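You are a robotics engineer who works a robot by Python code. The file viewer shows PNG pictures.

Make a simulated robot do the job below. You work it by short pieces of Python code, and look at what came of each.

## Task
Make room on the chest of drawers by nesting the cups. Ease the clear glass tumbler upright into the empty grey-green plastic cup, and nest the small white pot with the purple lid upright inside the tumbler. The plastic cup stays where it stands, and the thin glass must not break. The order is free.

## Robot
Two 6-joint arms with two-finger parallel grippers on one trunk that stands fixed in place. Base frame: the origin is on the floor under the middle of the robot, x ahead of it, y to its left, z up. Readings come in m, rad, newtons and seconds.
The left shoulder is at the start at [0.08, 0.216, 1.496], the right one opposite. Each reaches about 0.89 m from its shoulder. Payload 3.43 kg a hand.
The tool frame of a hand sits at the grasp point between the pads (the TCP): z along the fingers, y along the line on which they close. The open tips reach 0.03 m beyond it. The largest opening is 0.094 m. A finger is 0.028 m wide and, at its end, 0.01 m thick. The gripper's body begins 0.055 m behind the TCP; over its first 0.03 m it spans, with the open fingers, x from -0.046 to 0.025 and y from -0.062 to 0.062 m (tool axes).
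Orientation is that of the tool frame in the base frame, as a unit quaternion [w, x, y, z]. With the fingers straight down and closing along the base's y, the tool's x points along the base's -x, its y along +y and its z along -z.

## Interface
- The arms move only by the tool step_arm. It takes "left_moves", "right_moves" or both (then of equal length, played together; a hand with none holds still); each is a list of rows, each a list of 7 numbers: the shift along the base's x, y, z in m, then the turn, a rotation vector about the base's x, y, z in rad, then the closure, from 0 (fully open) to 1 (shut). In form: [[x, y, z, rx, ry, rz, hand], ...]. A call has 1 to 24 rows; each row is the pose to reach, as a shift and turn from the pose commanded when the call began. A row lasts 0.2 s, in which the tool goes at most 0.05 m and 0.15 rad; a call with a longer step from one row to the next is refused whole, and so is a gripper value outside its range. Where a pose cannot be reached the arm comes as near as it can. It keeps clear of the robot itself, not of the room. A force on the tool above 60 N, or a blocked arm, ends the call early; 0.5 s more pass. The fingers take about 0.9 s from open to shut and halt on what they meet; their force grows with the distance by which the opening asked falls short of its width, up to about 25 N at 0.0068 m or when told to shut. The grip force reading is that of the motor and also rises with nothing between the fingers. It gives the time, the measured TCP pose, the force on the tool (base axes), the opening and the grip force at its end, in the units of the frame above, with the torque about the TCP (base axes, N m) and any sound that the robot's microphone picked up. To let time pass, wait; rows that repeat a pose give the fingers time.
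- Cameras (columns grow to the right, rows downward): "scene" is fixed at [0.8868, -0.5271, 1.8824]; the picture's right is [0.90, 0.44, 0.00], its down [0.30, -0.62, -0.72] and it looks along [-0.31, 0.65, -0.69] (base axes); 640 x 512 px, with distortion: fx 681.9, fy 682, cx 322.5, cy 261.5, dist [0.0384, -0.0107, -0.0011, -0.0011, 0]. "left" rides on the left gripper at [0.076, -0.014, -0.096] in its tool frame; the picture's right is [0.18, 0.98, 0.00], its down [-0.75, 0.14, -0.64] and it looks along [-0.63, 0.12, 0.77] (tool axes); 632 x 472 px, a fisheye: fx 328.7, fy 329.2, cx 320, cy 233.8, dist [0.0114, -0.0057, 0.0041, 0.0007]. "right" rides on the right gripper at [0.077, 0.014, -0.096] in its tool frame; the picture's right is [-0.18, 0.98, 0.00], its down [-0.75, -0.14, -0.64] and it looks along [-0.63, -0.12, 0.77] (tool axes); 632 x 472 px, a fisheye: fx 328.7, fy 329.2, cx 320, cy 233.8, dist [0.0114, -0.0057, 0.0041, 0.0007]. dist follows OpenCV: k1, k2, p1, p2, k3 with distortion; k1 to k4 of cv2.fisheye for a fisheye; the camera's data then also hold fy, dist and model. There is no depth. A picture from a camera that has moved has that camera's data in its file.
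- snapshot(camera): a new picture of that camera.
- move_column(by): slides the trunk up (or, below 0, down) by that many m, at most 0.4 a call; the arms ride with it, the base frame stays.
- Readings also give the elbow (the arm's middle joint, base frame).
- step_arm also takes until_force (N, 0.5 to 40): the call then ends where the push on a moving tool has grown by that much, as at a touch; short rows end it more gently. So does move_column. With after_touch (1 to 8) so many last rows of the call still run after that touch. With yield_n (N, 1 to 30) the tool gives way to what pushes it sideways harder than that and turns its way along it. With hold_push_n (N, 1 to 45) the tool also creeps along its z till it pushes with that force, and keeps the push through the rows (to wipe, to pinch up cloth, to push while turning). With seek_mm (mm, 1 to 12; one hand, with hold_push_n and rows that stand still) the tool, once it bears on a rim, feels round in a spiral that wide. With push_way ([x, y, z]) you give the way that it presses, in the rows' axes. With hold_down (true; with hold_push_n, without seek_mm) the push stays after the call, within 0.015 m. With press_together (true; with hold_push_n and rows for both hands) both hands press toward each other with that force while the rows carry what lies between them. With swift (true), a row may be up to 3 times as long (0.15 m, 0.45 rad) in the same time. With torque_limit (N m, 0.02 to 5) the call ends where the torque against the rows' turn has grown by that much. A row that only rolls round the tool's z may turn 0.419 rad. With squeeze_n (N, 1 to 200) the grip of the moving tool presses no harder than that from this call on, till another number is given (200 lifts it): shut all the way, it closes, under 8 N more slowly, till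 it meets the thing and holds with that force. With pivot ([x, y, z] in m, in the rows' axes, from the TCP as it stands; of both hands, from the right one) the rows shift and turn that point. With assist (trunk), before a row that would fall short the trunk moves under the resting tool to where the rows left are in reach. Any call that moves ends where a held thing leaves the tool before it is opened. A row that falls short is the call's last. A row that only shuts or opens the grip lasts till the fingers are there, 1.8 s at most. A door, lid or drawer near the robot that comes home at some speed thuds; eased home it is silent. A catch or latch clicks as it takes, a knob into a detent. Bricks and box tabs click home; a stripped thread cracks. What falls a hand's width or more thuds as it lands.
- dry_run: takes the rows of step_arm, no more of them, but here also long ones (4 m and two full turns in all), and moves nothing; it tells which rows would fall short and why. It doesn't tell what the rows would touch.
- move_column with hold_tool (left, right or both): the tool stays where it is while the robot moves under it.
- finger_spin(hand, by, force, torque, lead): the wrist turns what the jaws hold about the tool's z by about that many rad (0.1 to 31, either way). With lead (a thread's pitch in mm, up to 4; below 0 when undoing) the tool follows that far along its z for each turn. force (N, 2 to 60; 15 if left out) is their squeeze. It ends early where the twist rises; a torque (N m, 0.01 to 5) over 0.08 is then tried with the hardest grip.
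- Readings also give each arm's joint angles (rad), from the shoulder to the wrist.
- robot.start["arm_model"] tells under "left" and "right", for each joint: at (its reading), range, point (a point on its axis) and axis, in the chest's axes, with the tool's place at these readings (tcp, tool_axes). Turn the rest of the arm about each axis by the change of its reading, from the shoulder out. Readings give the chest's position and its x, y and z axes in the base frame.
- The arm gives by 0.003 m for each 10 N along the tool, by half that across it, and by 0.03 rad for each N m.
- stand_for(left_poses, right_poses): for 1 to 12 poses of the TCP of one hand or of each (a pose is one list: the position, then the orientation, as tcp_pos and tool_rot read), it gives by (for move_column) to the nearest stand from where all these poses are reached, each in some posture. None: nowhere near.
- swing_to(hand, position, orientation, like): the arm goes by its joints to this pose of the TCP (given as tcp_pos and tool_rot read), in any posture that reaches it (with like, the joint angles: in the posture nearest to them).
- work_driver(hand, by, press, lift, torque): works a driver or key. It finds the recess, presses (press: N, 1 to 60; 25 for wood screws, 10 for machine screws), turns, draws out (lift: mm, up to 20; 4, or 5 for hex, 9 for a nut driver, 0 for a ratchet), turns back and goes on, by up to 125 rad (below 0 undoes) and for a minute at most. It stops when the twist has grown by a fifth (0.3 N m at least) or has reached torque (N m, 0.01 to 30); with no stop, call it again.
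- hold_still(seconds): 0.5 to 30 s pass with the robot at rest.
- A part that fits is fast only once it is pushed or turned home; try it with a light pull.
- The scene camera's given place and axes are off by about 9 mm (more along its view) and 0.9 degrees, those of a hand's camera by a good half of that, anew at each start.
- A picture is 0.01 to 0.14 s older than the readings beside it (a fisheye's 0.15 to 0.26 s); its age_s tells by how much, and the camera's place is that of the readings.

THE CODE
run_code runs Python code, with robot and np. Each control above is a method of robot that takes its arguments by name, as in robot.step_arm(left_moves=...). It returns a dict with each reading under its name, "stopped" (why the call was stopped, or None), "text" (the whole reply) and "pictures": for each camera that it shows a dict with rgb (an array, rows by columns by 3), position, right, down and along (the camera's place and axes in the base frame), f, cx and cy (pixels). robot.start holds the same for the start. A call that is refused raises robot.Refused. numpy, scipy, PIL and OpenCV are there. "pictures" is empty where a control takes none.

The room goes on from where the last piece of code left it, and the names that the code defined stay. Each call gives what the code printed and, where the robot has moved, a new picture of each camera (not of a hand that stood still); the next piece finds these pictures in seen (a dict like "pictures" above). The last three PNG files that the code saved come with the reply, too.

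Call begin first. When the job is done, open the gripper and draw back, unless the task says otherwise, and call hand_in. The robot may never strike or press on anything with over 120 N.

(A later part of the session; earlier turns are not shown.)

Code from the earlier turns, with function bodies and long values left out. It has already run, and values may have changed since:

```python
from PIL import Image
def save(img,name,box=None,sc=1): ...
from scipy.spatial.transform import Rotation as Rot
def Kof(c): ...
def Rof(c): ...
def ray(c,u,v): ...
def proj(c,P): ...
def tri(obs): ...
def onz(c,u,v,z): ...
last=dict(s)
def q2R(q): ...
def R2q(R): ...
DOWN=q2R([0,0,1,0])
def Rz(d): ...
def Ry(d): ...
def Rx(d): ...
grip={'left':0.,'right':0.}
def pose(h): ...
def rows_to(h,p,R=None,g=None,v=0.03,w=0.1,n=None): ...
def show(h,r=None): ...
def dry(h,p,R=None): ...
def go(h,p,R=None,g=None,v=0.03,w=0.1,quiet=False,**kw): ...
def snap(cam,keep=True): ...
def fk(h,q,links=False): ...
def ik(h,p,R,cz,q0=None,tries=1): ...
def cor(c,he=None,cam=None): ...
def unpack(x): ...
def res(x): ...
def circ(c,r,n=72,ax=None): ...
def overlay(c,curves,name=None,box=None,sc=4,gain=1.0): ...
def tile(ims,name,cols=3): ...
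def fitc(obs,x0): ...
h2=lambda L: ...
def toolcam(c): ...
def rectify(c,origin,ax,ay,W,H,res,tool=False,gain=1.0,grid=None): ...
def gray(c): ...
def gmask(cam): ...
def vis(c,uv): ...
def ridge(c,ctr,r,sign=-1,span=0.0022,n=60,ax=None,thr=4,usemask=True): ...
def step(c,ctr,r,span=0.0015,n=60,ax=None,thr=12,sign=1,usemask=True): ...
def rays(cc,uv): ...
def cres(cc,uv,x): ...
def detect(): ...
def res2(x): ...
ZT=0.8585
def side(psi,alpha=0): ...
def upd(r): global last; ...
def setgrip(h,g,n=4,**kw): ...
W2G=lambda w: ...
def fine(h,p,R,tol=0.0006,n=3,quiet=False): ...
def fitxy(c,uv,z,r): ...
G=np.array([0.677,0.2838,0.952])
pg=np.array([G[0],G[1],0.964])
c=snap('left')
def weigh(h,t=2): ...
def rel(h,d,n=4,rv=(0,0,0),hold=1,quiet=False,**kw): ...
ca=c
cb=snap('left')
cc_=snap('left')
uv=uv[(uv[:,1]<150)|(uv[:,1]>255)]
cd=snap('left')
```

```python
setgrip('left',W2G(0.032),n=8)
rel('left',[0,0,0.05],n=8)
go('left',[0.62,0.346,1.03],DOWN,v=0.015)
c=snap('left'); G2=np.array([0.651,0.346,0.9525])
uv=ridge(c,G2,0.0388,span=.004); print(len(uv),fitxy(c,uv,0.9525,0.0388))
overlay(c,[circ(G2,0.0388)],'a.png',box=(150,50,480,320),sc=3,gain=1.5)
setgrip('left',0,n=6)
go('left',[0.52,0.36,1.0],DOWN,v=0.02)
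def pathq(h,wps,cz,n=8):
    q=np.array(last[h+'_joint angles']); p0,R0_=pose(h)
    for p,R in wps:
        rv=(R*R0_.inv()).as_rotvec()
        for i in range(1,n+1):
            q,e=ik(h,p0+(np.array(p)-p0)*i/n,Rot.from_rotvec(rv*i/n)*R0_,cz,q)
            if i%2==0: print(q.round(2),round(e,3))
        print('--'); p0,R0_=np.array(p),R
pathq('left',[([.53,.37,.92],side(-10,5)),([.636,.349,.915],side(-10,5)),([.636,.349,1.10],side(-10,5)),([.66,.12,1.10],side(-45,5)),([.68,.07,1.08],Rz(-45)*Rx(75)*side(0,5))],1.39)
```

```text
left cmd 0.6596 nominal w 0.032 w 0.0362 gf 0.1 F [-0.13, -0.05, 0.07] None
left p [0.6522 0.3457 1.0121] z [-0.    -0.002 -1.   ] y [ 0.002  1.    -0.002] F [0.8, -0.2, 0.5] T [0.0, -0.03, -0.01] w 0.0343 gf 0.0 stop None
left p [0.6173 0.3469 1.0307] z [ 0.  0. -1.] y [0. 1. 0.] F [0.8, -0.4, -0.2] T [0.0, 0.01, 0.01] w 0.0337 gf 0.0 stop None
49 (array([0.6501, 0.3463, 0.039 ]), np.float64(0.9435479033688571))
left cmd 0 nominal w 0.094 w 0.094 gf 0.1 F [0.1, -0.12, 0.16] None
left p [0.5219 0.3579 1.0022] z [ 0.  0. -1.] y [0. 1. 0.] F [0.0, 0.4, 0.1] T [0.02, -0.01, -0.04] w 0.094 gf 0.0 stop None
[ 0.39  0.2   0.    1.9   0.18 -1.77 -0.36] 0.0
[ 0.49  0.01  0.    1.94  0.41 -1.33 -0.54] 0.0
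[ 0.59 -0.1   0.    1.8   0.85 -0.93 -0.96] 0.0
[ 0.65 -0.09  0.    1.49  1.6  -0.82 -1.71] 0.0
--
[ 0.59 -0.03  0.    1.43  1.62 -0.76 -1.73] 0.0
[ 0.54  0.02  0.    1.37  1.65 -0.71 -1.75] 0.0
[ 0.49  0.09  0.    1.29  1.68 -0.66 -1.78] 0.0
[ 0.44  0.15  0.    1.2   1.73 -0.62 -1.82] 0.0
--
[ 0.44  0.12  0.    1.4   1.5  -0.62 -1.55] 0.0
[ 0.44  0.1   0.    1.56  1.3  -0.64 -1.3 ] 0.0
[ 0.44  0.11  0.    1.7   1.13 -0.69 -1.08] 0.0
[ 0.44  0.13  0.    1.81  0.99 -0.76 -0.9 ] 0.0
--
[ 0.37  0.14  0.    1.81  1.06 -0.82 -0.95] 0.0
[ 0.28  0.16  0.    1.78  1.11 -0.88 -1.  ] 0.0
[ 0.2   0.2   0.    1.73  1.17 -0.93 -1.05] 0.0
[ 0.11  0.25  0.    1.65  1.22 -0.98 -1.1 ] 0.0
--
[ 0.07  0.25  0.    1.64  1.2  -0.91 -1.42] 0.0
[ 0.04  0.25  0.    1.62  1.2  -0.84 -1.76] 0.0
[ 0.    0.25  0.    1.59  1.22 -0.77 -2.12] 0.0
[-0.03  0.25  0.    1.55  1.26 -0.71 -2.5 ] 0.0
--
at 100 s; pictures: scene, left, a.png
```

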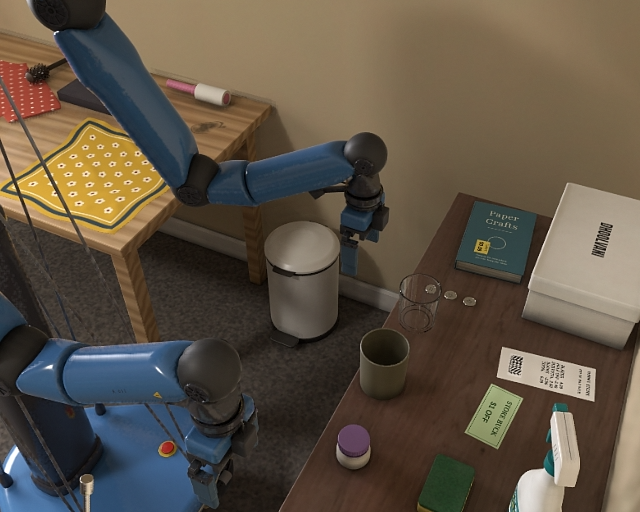

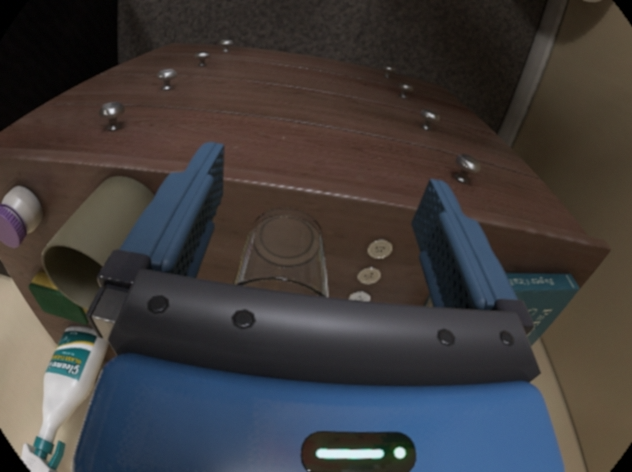

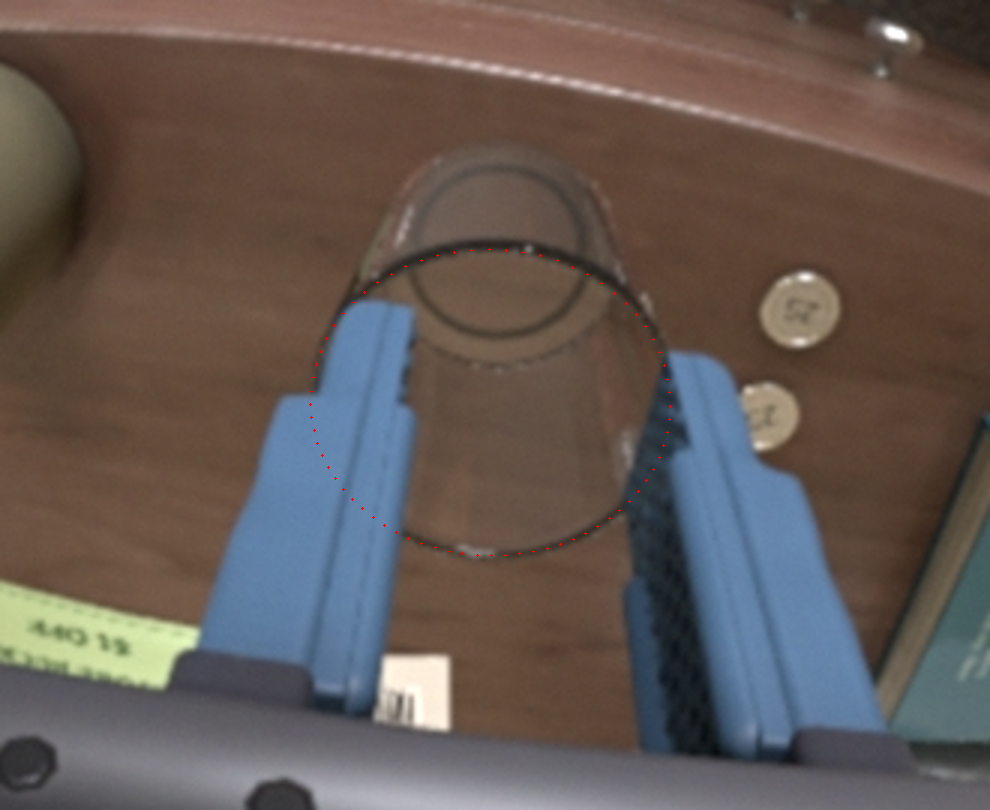

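```python
G2=np.array([0.6503,0.3462,0.9525])
RS=side(-10,5)
go('left',[.53,.367,.93],RS,v=0.02,w=0.08)
upd(robot.move_column(by=-0.075,hold_tool='both')); show('left'); show('right'); print(last['chest position'])
cl=snap('left')
PT=np.array([0.6617,0.0207,0.909])
print(dry('right',[0.64,0.02,0.98],DOWN))
go('right',[0.63,0.02,0.98],DOWN,v=0.02); c1=snap('right')
overlay(c1,[circ(PT,0.025),circ(PT-[0,0,.011],0.025),circ([PT[0],PT[1],ZT+.005],0.028)],'a.png',sc=7)
save(np.clip(cl['rgb']*1.4,0,255).astype(np.uint8),'b.png',None,2)
```

```text
left p [0.5284 0.3685 0.9295] z [ 0.982 -0.173 -0.082] y [ 0.173  0.985 -0.   ] F [-0.1, 0.1, 0.7] T [0.02, -0.03, 0.0] w 0.094 gf 0.0 stop None
   >> right hand out of reach, approached as far as the arm can: row 1
left p [0.5282 0.3682 0.9295] z [ 0.981 -0.174 -0.085] y [ 0.175  0.985 -0.002] F [-0.4, -0.1, 0.0] T [0.01, 0.01, 0.01] w 0.094 gf 0.1 stop None
right p [ 0.5429 -0.1508  1.017 ] z [ 0.     0.002 -1.   ] y [0.    1.    0.002] F [0.1, 0.2, 1.3] T [-0.01, -0.01, 0.02] w 0.0938 gf 0.1 stop None
[0.001, -0.0002, 1.4468]
every row is in reach
right p [0.628  0.0216 0.9813] z [ 0.     0.002 -1.   ] y [0.    1.    0.002] F [0.0, 0.1, -0.8] T [0.0, -0.01, -0.01] w 0.0938 gf 0.1 stop None
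at 108 s; pictures: scene, right, left, a.png, b.png
```

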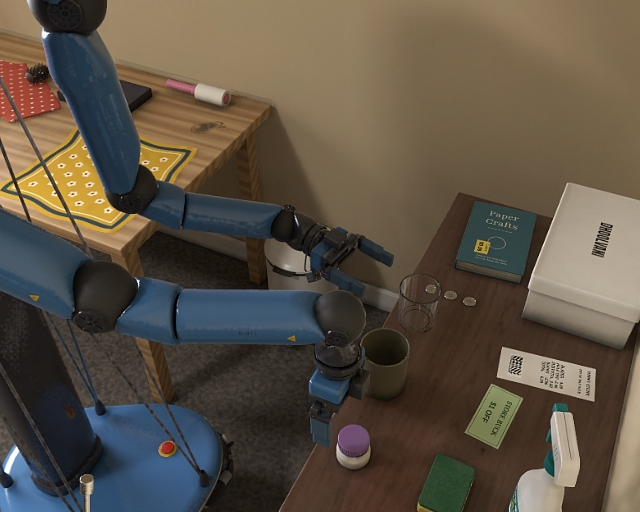

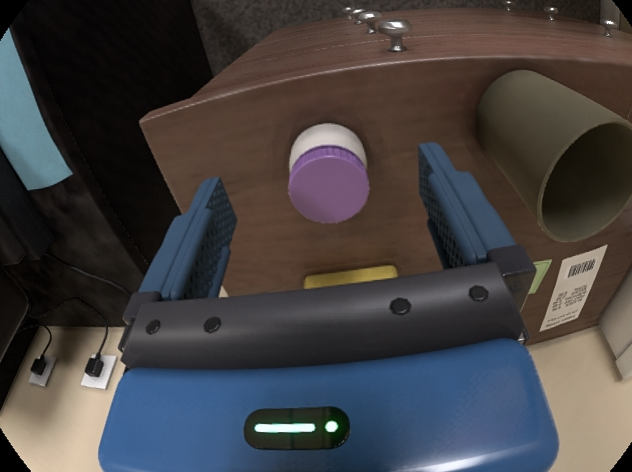

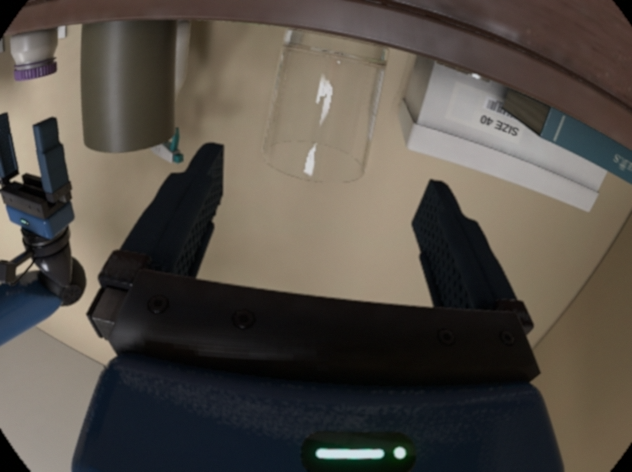

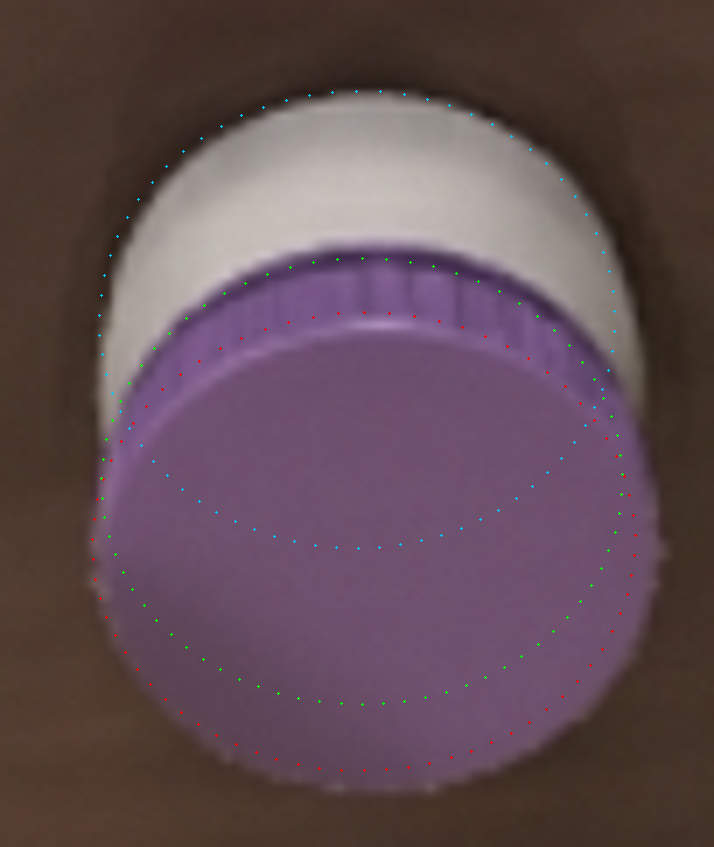

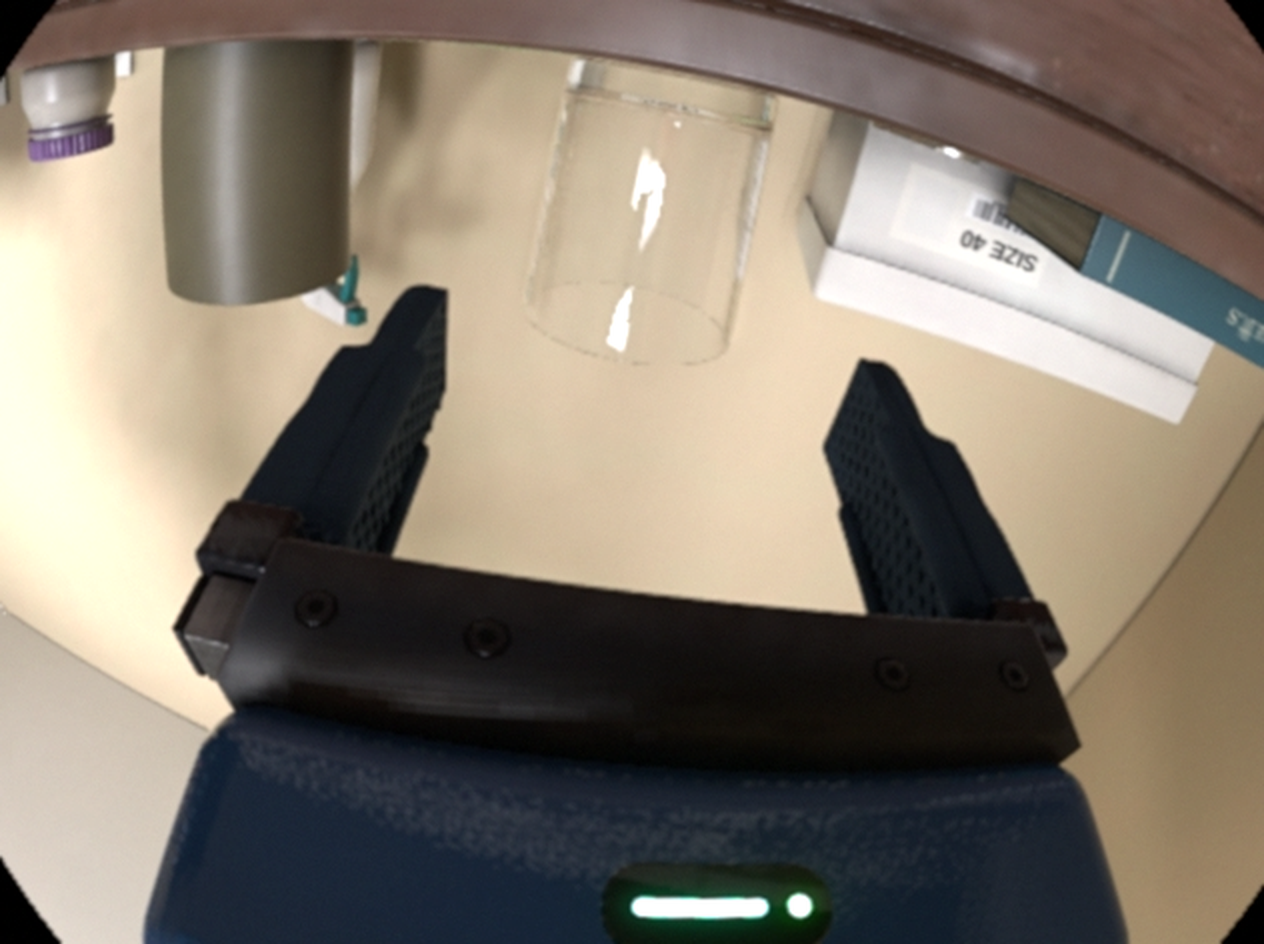

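```python
def prof(c,ctr,W,H,res,gain=1.3):
    d=np.array(ctr)-cor(c)['position']; d[2]=0; d/=np.linalg.norm(d); ax=np.array([d[1],-d[0],0])
    return rectify(c,ctr,ax,[0,0,-1],W,H,res,gain=gain,grid=0.01)
tile([prof(cl,[G2[0],G2[1],ZT+.05],700,800,0.000142857),prof(cl,[.6468,.1793,ZT+.05],700,800,0.000142857)],'a.png')
tile([prof(cl,[PT[0],PT[1],ZT+.03],800,800,0.0001)],'b.png')
print(cor(cl)['position'])
upd(robot.move_column(by=-0.065,hold_tool='both')); show('left'); show('right'); print(last['chest position'])
```

```text
[0.4179 0.3714 0.8584]
left p [0.5285 0.3683 0.9295] z [ 0.981 -0.174 -0.086] y [ 0.175  0.985 -0.002] F [0.1, 0.3, -0.3] T [0.0, 0.01, 0.0] w 0.094 gf 0.1 stop None
right p [0.6299 0.0217 0.9817] z [ 0.002  0.002 -1.   ] y [-0.     1.     0.002] F [0.5, -0.3, 1.0] T [0.03, -0.03, 0.03] w 0.0938 gf 0.1 stop None
[-0.0, -0.0003, 1.3811]
at 110 s; pictures: scene, a.png, b.png
```

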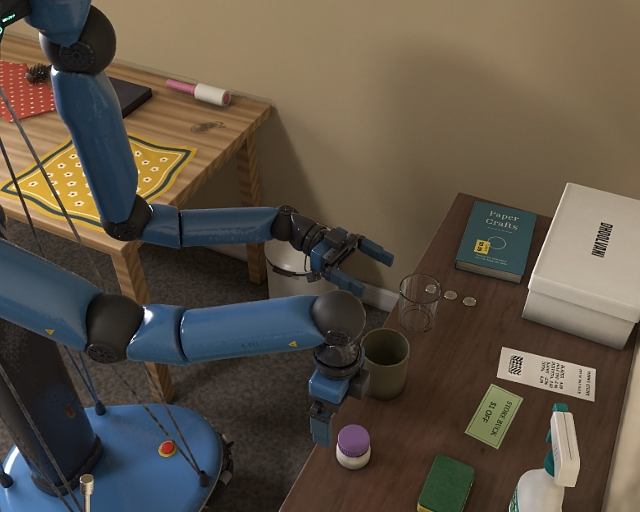

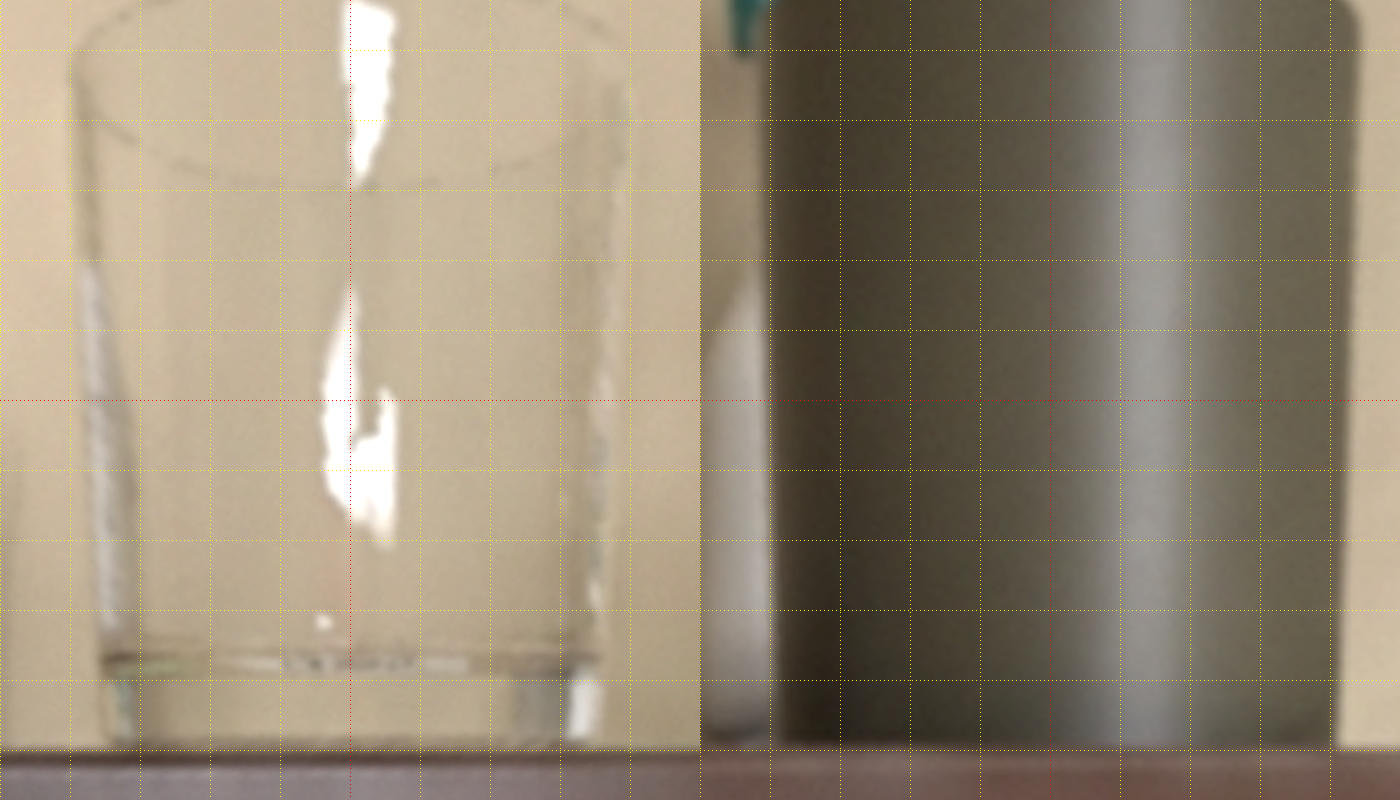

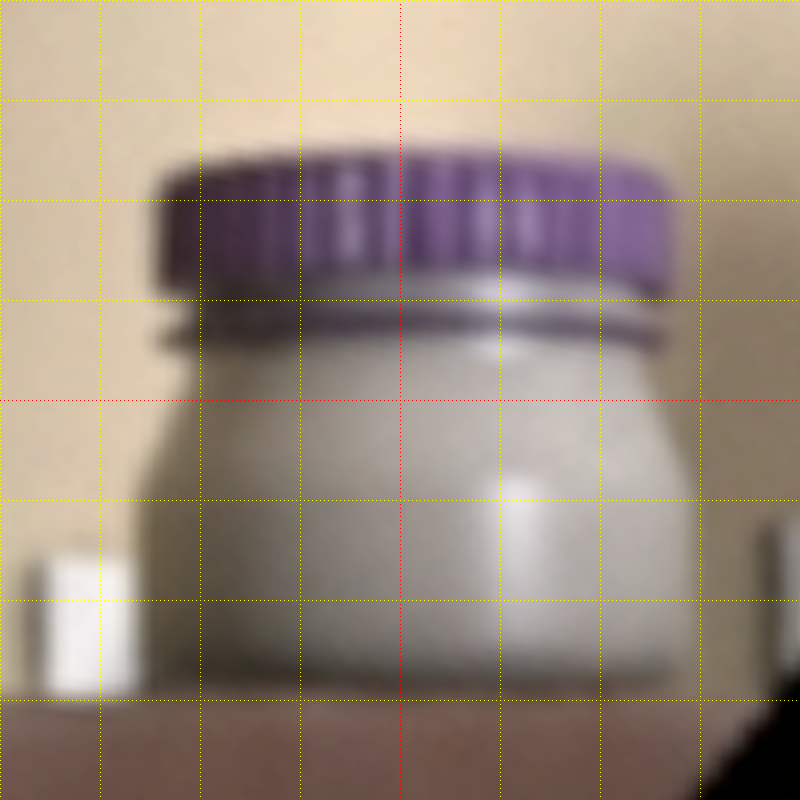

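```python
PT=np.array([0.662,0.0215,0.911])
go('right',[PT[0],PT[1],0.962],DOWN,g=W2G(0.070),v=0.015); fine('right',np.array([PT[0],PT[1],0.962]),DOWN)
c1=snap('right')
pp=np.array([PT[0],PT[1],0.9335])
go('right',pp,DOWN,v=0.005,until_force=4); fine('right',pp,DOWN)
c2=snap('right'); cl=snap('left')
tile([overlay(k,[circ(PT,0.0257),circ(PT-[0,0,.012],0.0257),circ([PT[0],PT[1],ZT+.003],0.0272)],sc=4,box=(230,60,430,270)) for k in (c1,c2)],'a.png')
tile([prof(cl,[PT[0],PT[1],ZT+.04],1000,800,0.000125)],'b.png')
```

```text
right p [0.661  0.0227 0.9624] z [ 0.     0.002 -1.   ] y [0.    1.    0.002] F [0.9, 0.1, 0.7] T [0.03, -0.04, -0.01] w 0.0699 gf 0.1 stop None
right p [0.6619 0.0218 0.9616] z [ 0.002  0.002 -1.   ] y [-0.     1.     0.002] F [0.3, -0.5, 0.4] T [-0.02, 0.02, 0.04] w 0.0699 gf 0.1 stop None
right p [0.6612 0.0202 0.9339] z [ 0.004 -0.008 -1.   ] y [ 0.004  1.    -0.008] F [0.2, 0.9, -0.1] T [-0.02, -0.01, 0.0] w 0.0699 gf 0.1 stop None
right p [0.66   0.021  0.9341] z [-0.004  0.01  -1.   ] y [0.002 1.    0.01 ] F [0.4, -0.4, -0.3] T [-0.01, -0.02, 0.02] w 0.0699 gf 0.2 stop None
at 118 s; pictures: scene, right, a.png, b.png
```

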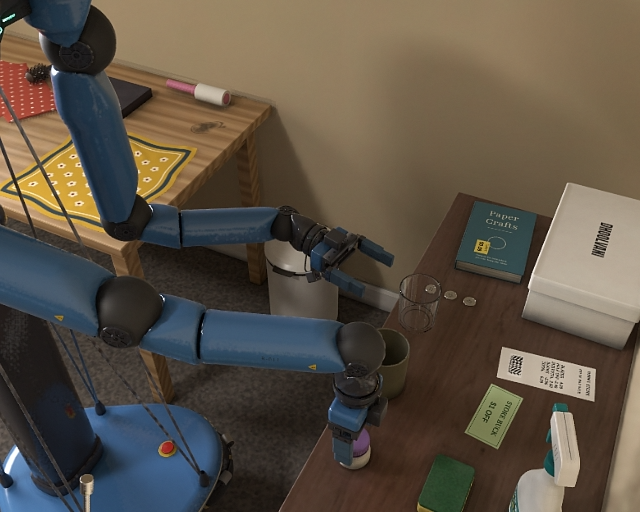

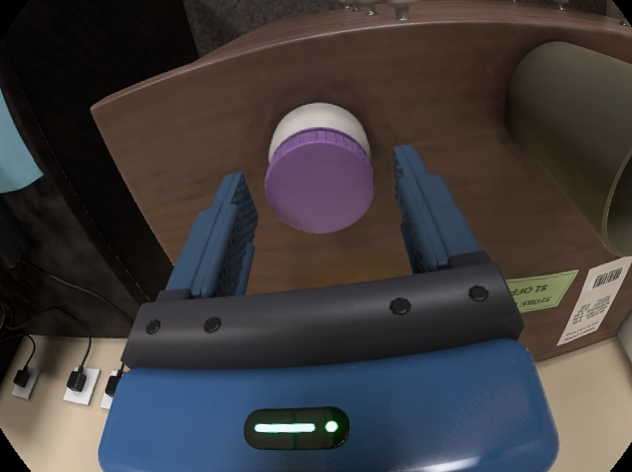

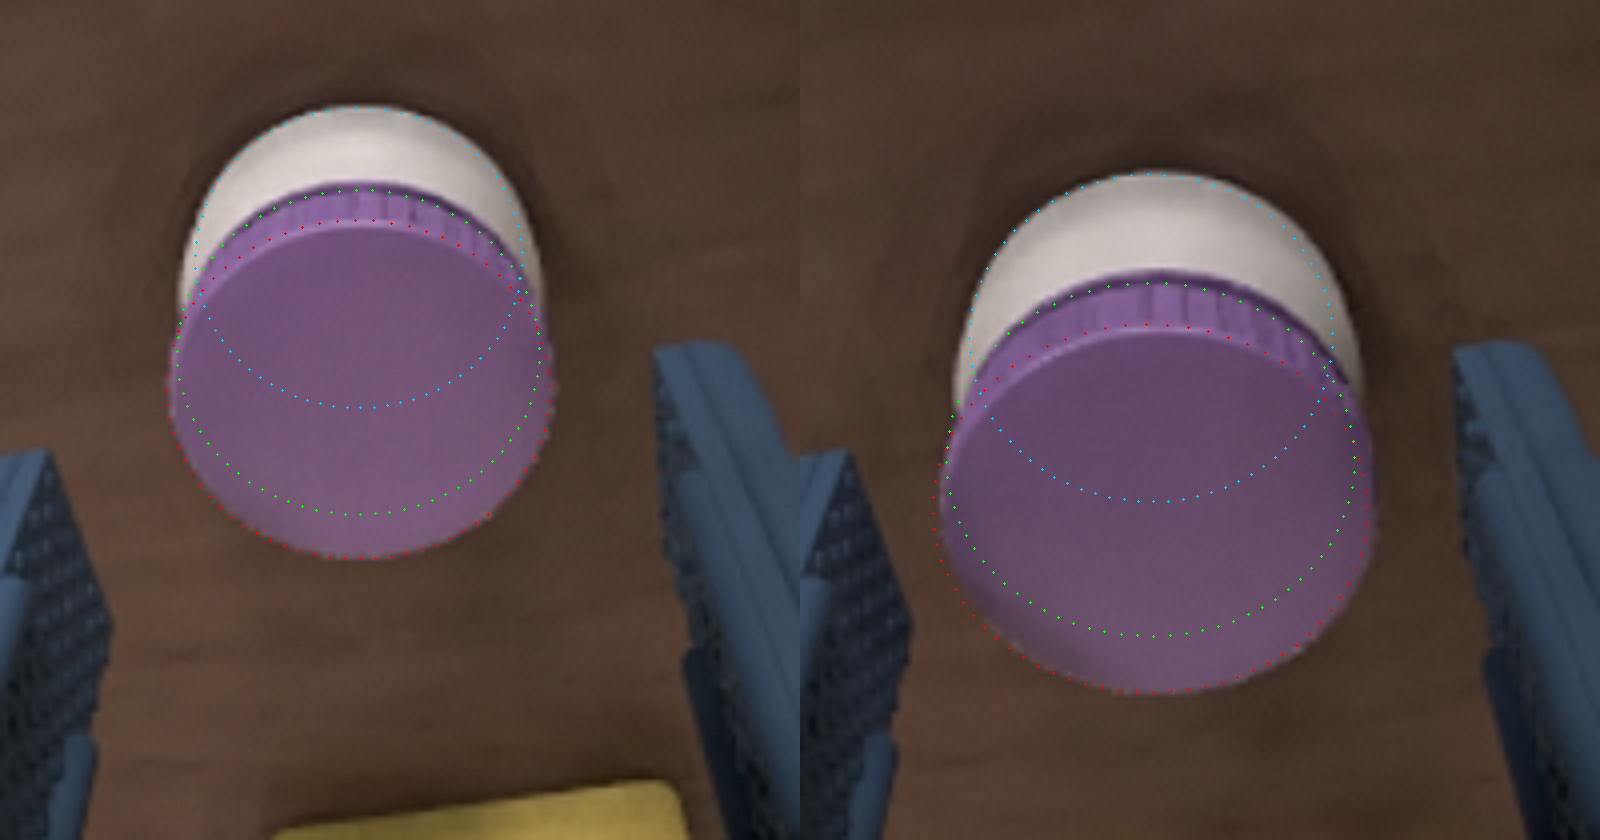

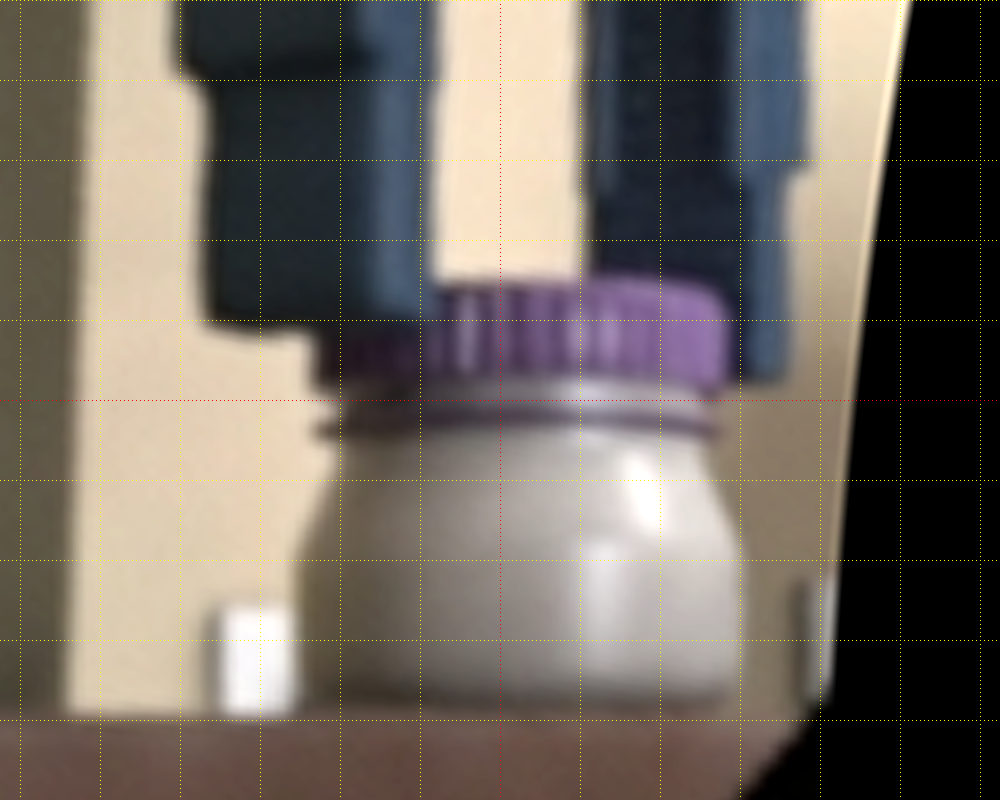

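```python
weigh('right')
setgrip('right',1.0,n=8,squeeze_n=16)
rel('right',[0,0,0.02],n=6); weigh('right',3)
cp0=snap('right'); cl=snap('left')
tp=pose('right')[0]
overlay(cp0,[circ(tp+[0,0,-.0225],0.0257),circ(tp+[0,0,-.0345],0.0257),circ(tp+[0,0,-.0715],0.0272)],'a.png',sc=4,box=(230,60,430,270))
tile([prof(cl,[PT[0],PT[1],ZT+.06],1000,800,0.000125)],'b.png')
```

```text
right meanF [-0.04, 0.12, 0.0] T [-0.02, 0.01, -0.03] w 0.0699 gf 0.0 p [0.6601, 0.0212, 0.9342]
right cmd 1.0 nominal w 0.0 w 0.0506 gf 14.6 F [-0.12, 0.08, -0.07] None
right p [0.6591 0.0206 0.9543] z [-0.006  0.008 -1.   ] y [0.002 1.    0.008] F [0.1, -0.2, -0.4] T [0.01, 0.0, 0.0] w 0.0506 gf 15.0 stop None
right meanF [0.07, 0.07, -0.25] T [-0.02, 0.0, 0.02] w 0.0506 gf 15.0 p [0.6593, 0.0205, 0.9544]
at 128 s; pictures: scene, right, a.png, b.png
```

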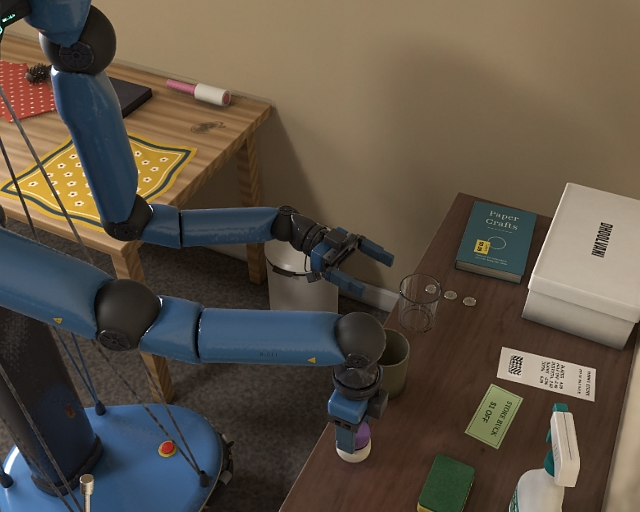

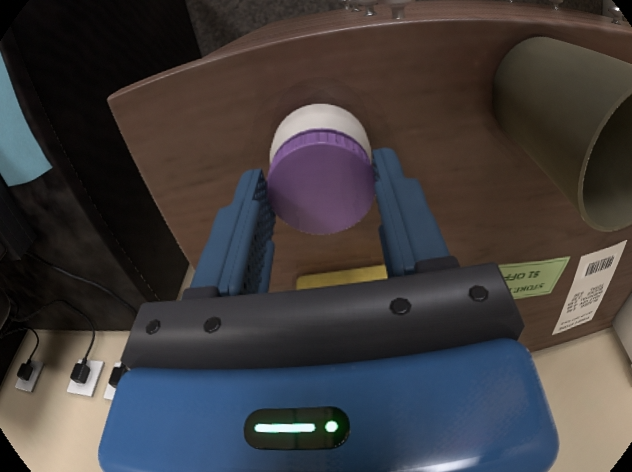

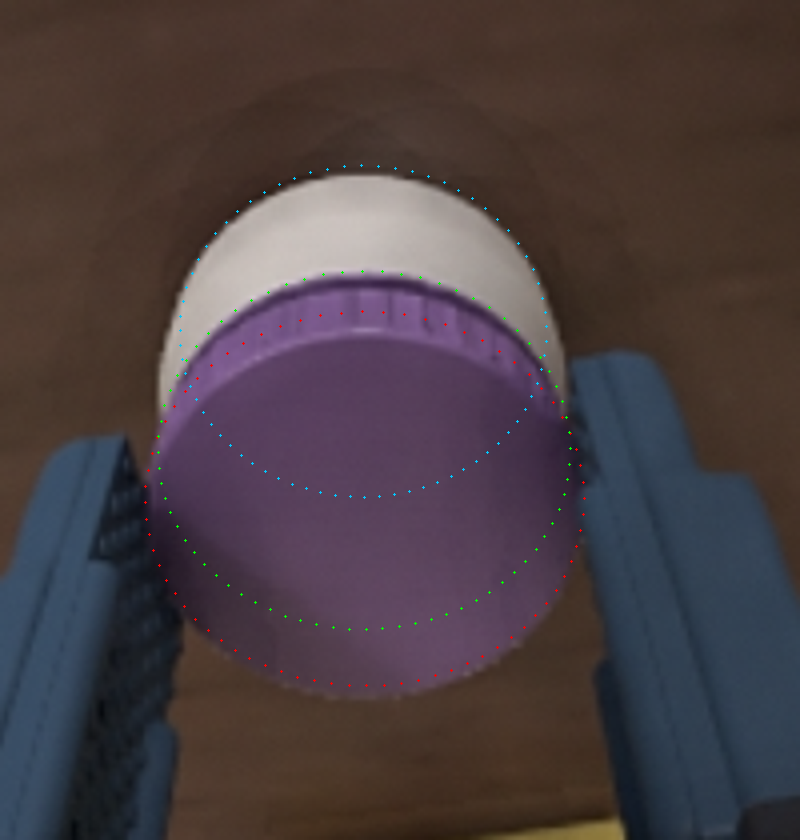

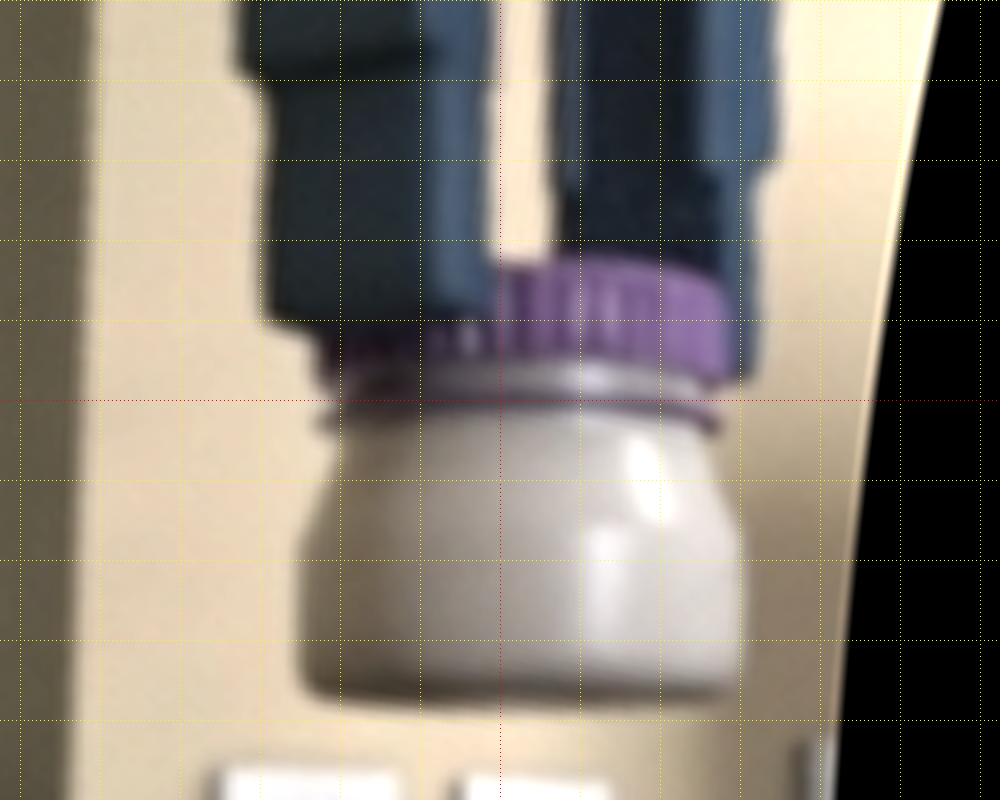

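```python
TILT=20
RR=side(45,TILT)
pathq('right',[([.62,-.03,1.02],Ry(-35)*DOWN),([.56,-.08,1.11],RR)],1.381,n=6)
print(dry('right',[.62,-.03,1.02],Ry(-35)*DOWN))
rel('right',[0,0,0.02],n=3)
go('right',[.62,-.03,1.02],Ry(-35)*DOWN,v=0.02,w=0.07)
print(dry('right',[.56,-.08,1.11],RR))
go('right',[.56,-.08,1.11],RR,v=0.02,w=0.07)
zS=RS.as_matrix()[:,2]
pS=np.array([G2[0],G2[1],ZT+0.046])-0.014*zS
go('left',pS-0.08*zS,RS,v=0.015); fine('left',pS-0.08*zS,RS)
cl=snap('left')
overlay(cl,[circ(G2,0.0388),circ([G2[0],G2[1],ZT+.012],0.0353)],'a.png',box=(150,0,480,300),sc=3,gain=1.0);
```

```text
[-0.39  0.67  0.    1.19 -0.07 -1.68  0.38] 0.0
[-0.4   0.52  0.    1.5  -0.15 -1.63  0.37] 0.0
[-0.41  0.38  0.    1.72 -0.23 -1.53  0.35] 0.0
--
[-0.32  0.23  0.    1.96 -0.   -1.38  0.08] 0.0
[-0.17  0.12  0.    2.09  0.35 -1.25 -0.26] 0.0
[ 0.    0.08  0.    2.12  0.78 -1.23 -0.65] 0.0
--
every row is in reach
right p [0.66   0.0208 0.9752] z [-0.006  0.008 -1.   ] y [0.002 1.    0.008] F [0.5, 0.1, 0.7] T [0.03, -0.01, 0.0] w 0.0506 gf 14.8 stop None
right p [ 0.62 -0.03  1.02] z [ 0.574  0.003 -0.819] y [-0.004  1.     0.001] F [0.8, 0.0, 0.3] T [0.0, 0.0, -0.01] w 0.0506 gf 14.6 stop None
every row is in reach
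right p [ 0.5624 -0.081   1.1091] z [ 0.665  0.665 -0.34 ] y [-0.705  0.709  0.005] F [-0.1, 1.2, -0.7] T [0.0, 0.02, -0.01] w 0.0506 gf 15.0 stop None
left p [0.558  0.362  0.9121] z [ 0.981 -0.166 -0.096] y [0.166 0.986 0.   ] F [0.0, 0.1, 0.0] T [-0.02, 0.04, -0.02] w 0.094 gf 0.0 stop None
left p [0.5579 0.3632 0.9139] z [ 0.98  -0.178 -0.09 ] y [0.179 0.984 0.005] F [-0.1, -0.2, -0.7] T [0.0, -0.05, -0.02] w 0.094 gf 0.0 stop None
at 139 s; pictures: scene, right, left, a.png
```

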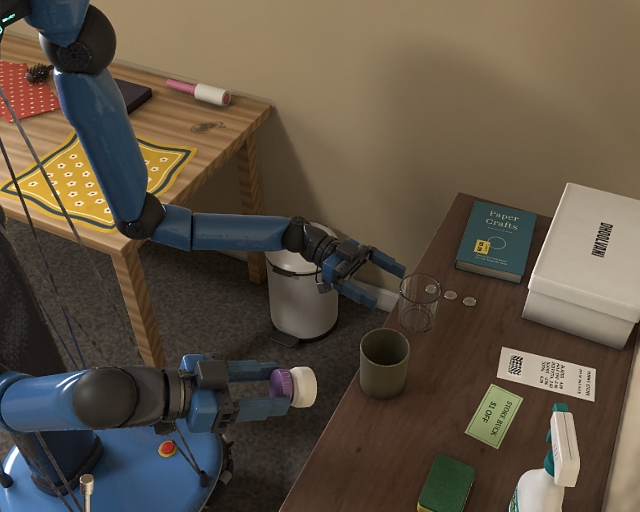

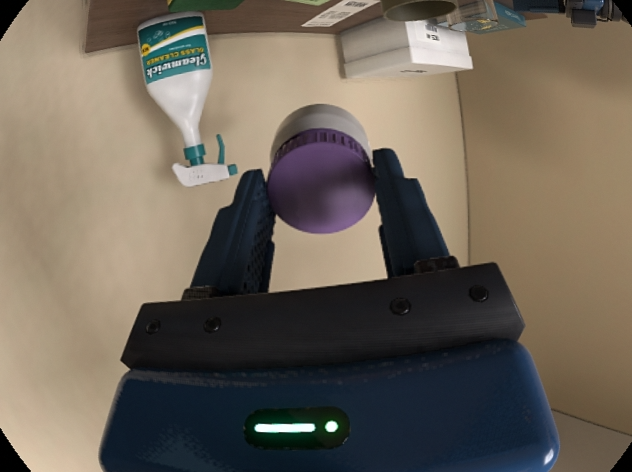

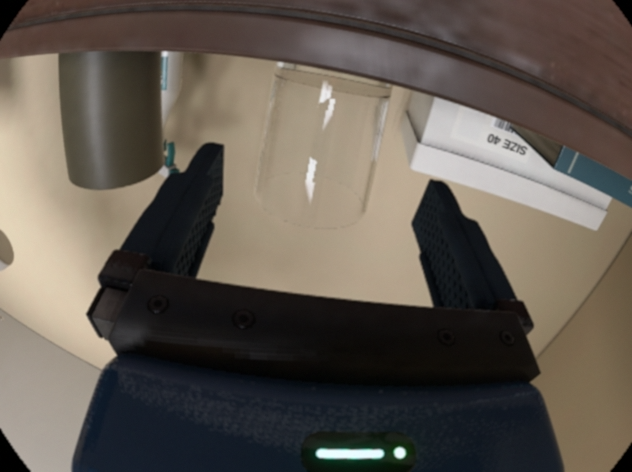

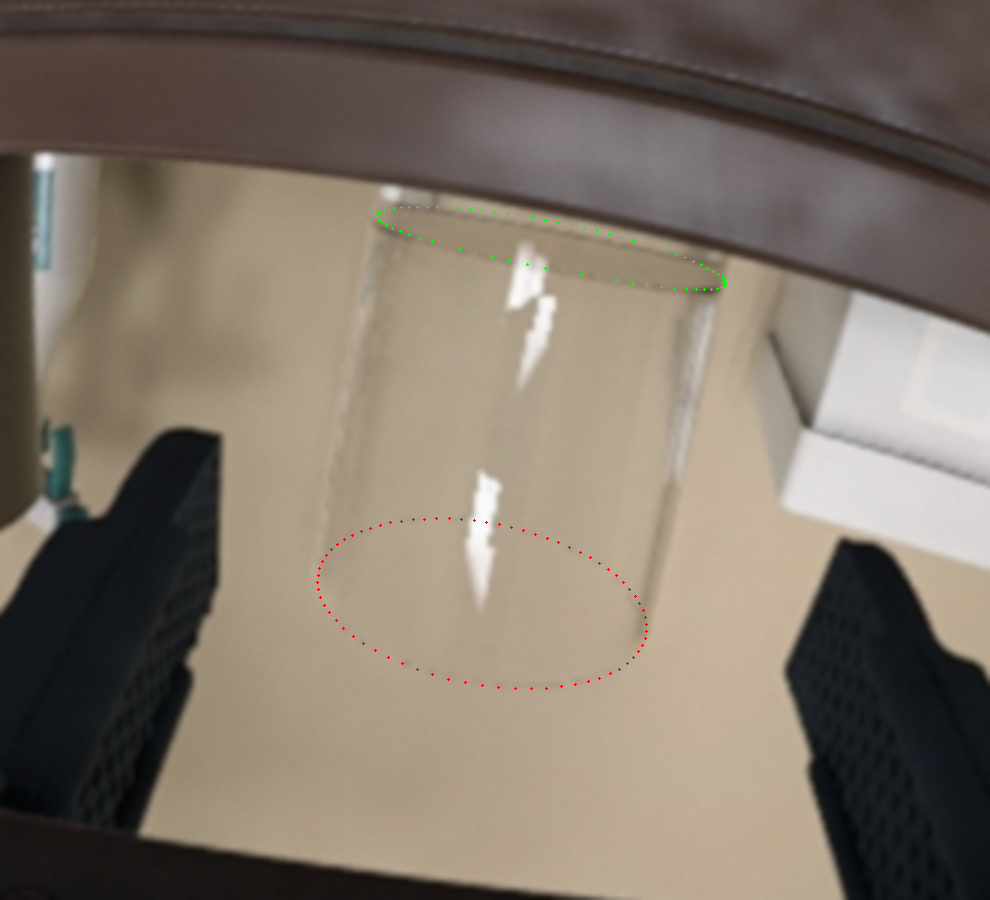

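```python
go('left',pS,RS,v=0.006,until_force=3); fine('left',pS,RS,n=2)
cl=snap('left')
overlay(cl,[circ(G2,0.0388),circ([G2[0],G2[1],ZT+.012],0.0353)],'a.png',box=(150,0,500,340),sc=3,gain=1.0);
p,R=pose('left'); print('rim in tool',R.inv().apply(G2-p),'mid',R.inv().apply([G2[0],G2[1],ZT+.046]-p))
```

```text
left p [0.6371 0.3488 0.9045] z [ 0.98  -0.177 -0.086] y [ 0.177  0.984 -0.008] F [-0.8, -0.3, 1.0] T [-0.01, -0.02, 0.0] w 0.094 gf 0.0 stop None
left p [0.6368 0.3497 0.9056] z [ 0.98  -0.178 -0.087] y [0.179 0.984 0.005] F [-0.5, 0.6, 0.0] T [0.01, -0.01, -0.02] w 0.094 gf 0.1 stop None
rim in tool [-0.0478 -0.0008  0.0098] mid [-0.     -0.0011  0.014 ]
at 144 s; pictures: scene, left, a.png
```

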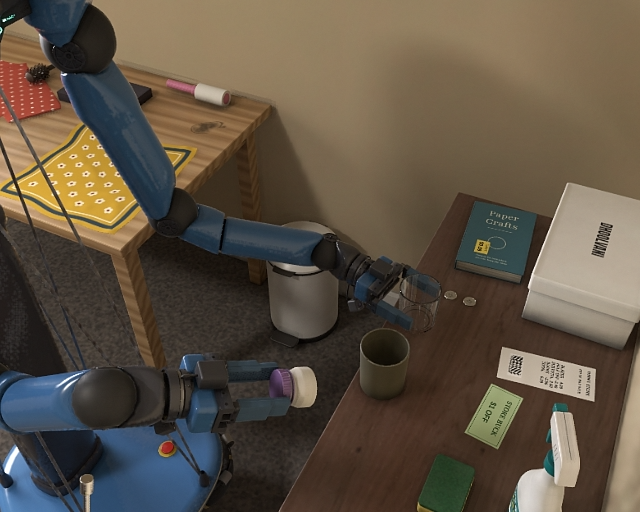

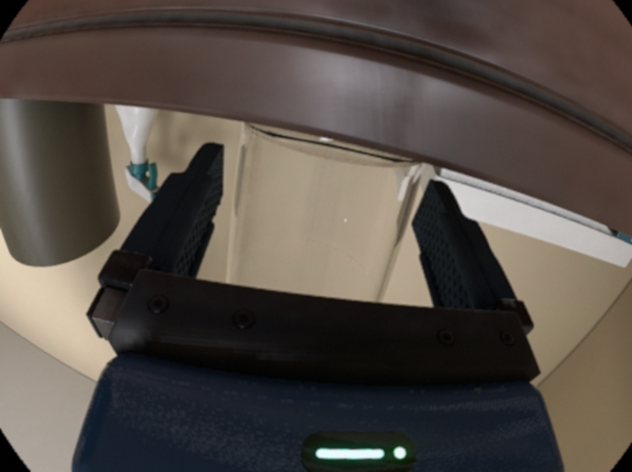

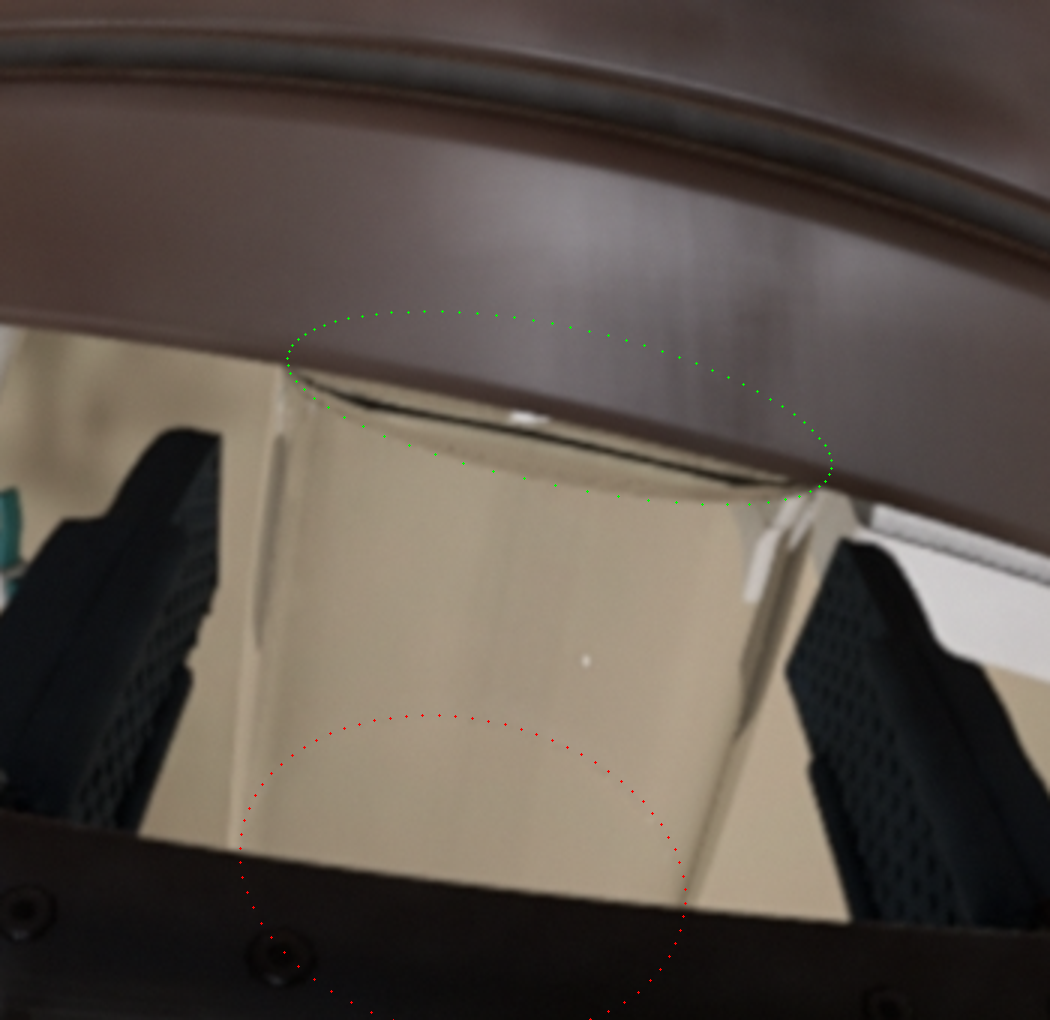

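```python
setgrip('left',1.0,n=12,squeeze_n=7); weigh('left')
pL0,RL0=pose('left')
rel('left',[0,0,0.006],n=6); weigh('left')
rel('left',[0,0,0.02],n=6); weigh('left')
# tumbler frame in the left tool
Tg_p=RL0.inv().apply(G2-pL0); Tg_p[1]=0; Tg_R=RL0.inv()
def glass():
    p,R=pose('left'); return p+R.apply(Tg_p),R*Tg_R
def gcurves():
    p,R=glass(); a=R.apply([0,0,1]); return [circ(p,0.0388,ax=R),circ(p-0.082*a,0.0353,ax=R),circ(p-0.094*a,0.0345,ax=R)]
cl0=snap('left'); overlay(cl0,gcurves(),'a.png',box=(150,0,500,340),sc=3);
```

```text
left cmd 1.0 nominal w 0.0 w 0.0759 gf 6.8 F [-0.24, 0.06, 0.81] None
left meanF [0.01, -0.18, 1.37] T [-0.01, 0.05, 0.0] w 0.0759 gf 6.8 p [0.637, 0.3493, 0.9055]
left p [0.6364 0.3501 0.9109] z [ 0.98  -0.178 -0.087] y [0.179 0.984 0.002] F [0.6, 0.4, -2.4] T [0.01, 0.01, 0.01] w 0.0759 gf 6.6 stop None
left meanF [-0.22, 0.2, -2.7] T [0.0, 0.04, -0.02] w 0.0759 gf 7.4 p [0.6365, 0.3501, 0.9109]
left p [0.6359 0.3502 0.9315] z [ 0.981 -0.174 -0.085] y [0.175 0.985 0.001] F [-0.3, -0.3, -2.6] T [0.04, 0.04, -0.05] w 0.0759 gf 7.0 stop None
left meanF [0.06, 0.11, -2.65] T [0.01, 0.02, 0.0] w 0.0759 gf 7.3 p [0.6367, 0.3503, 0.931]
at 158 s; pictures: scene, left, a.png
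```

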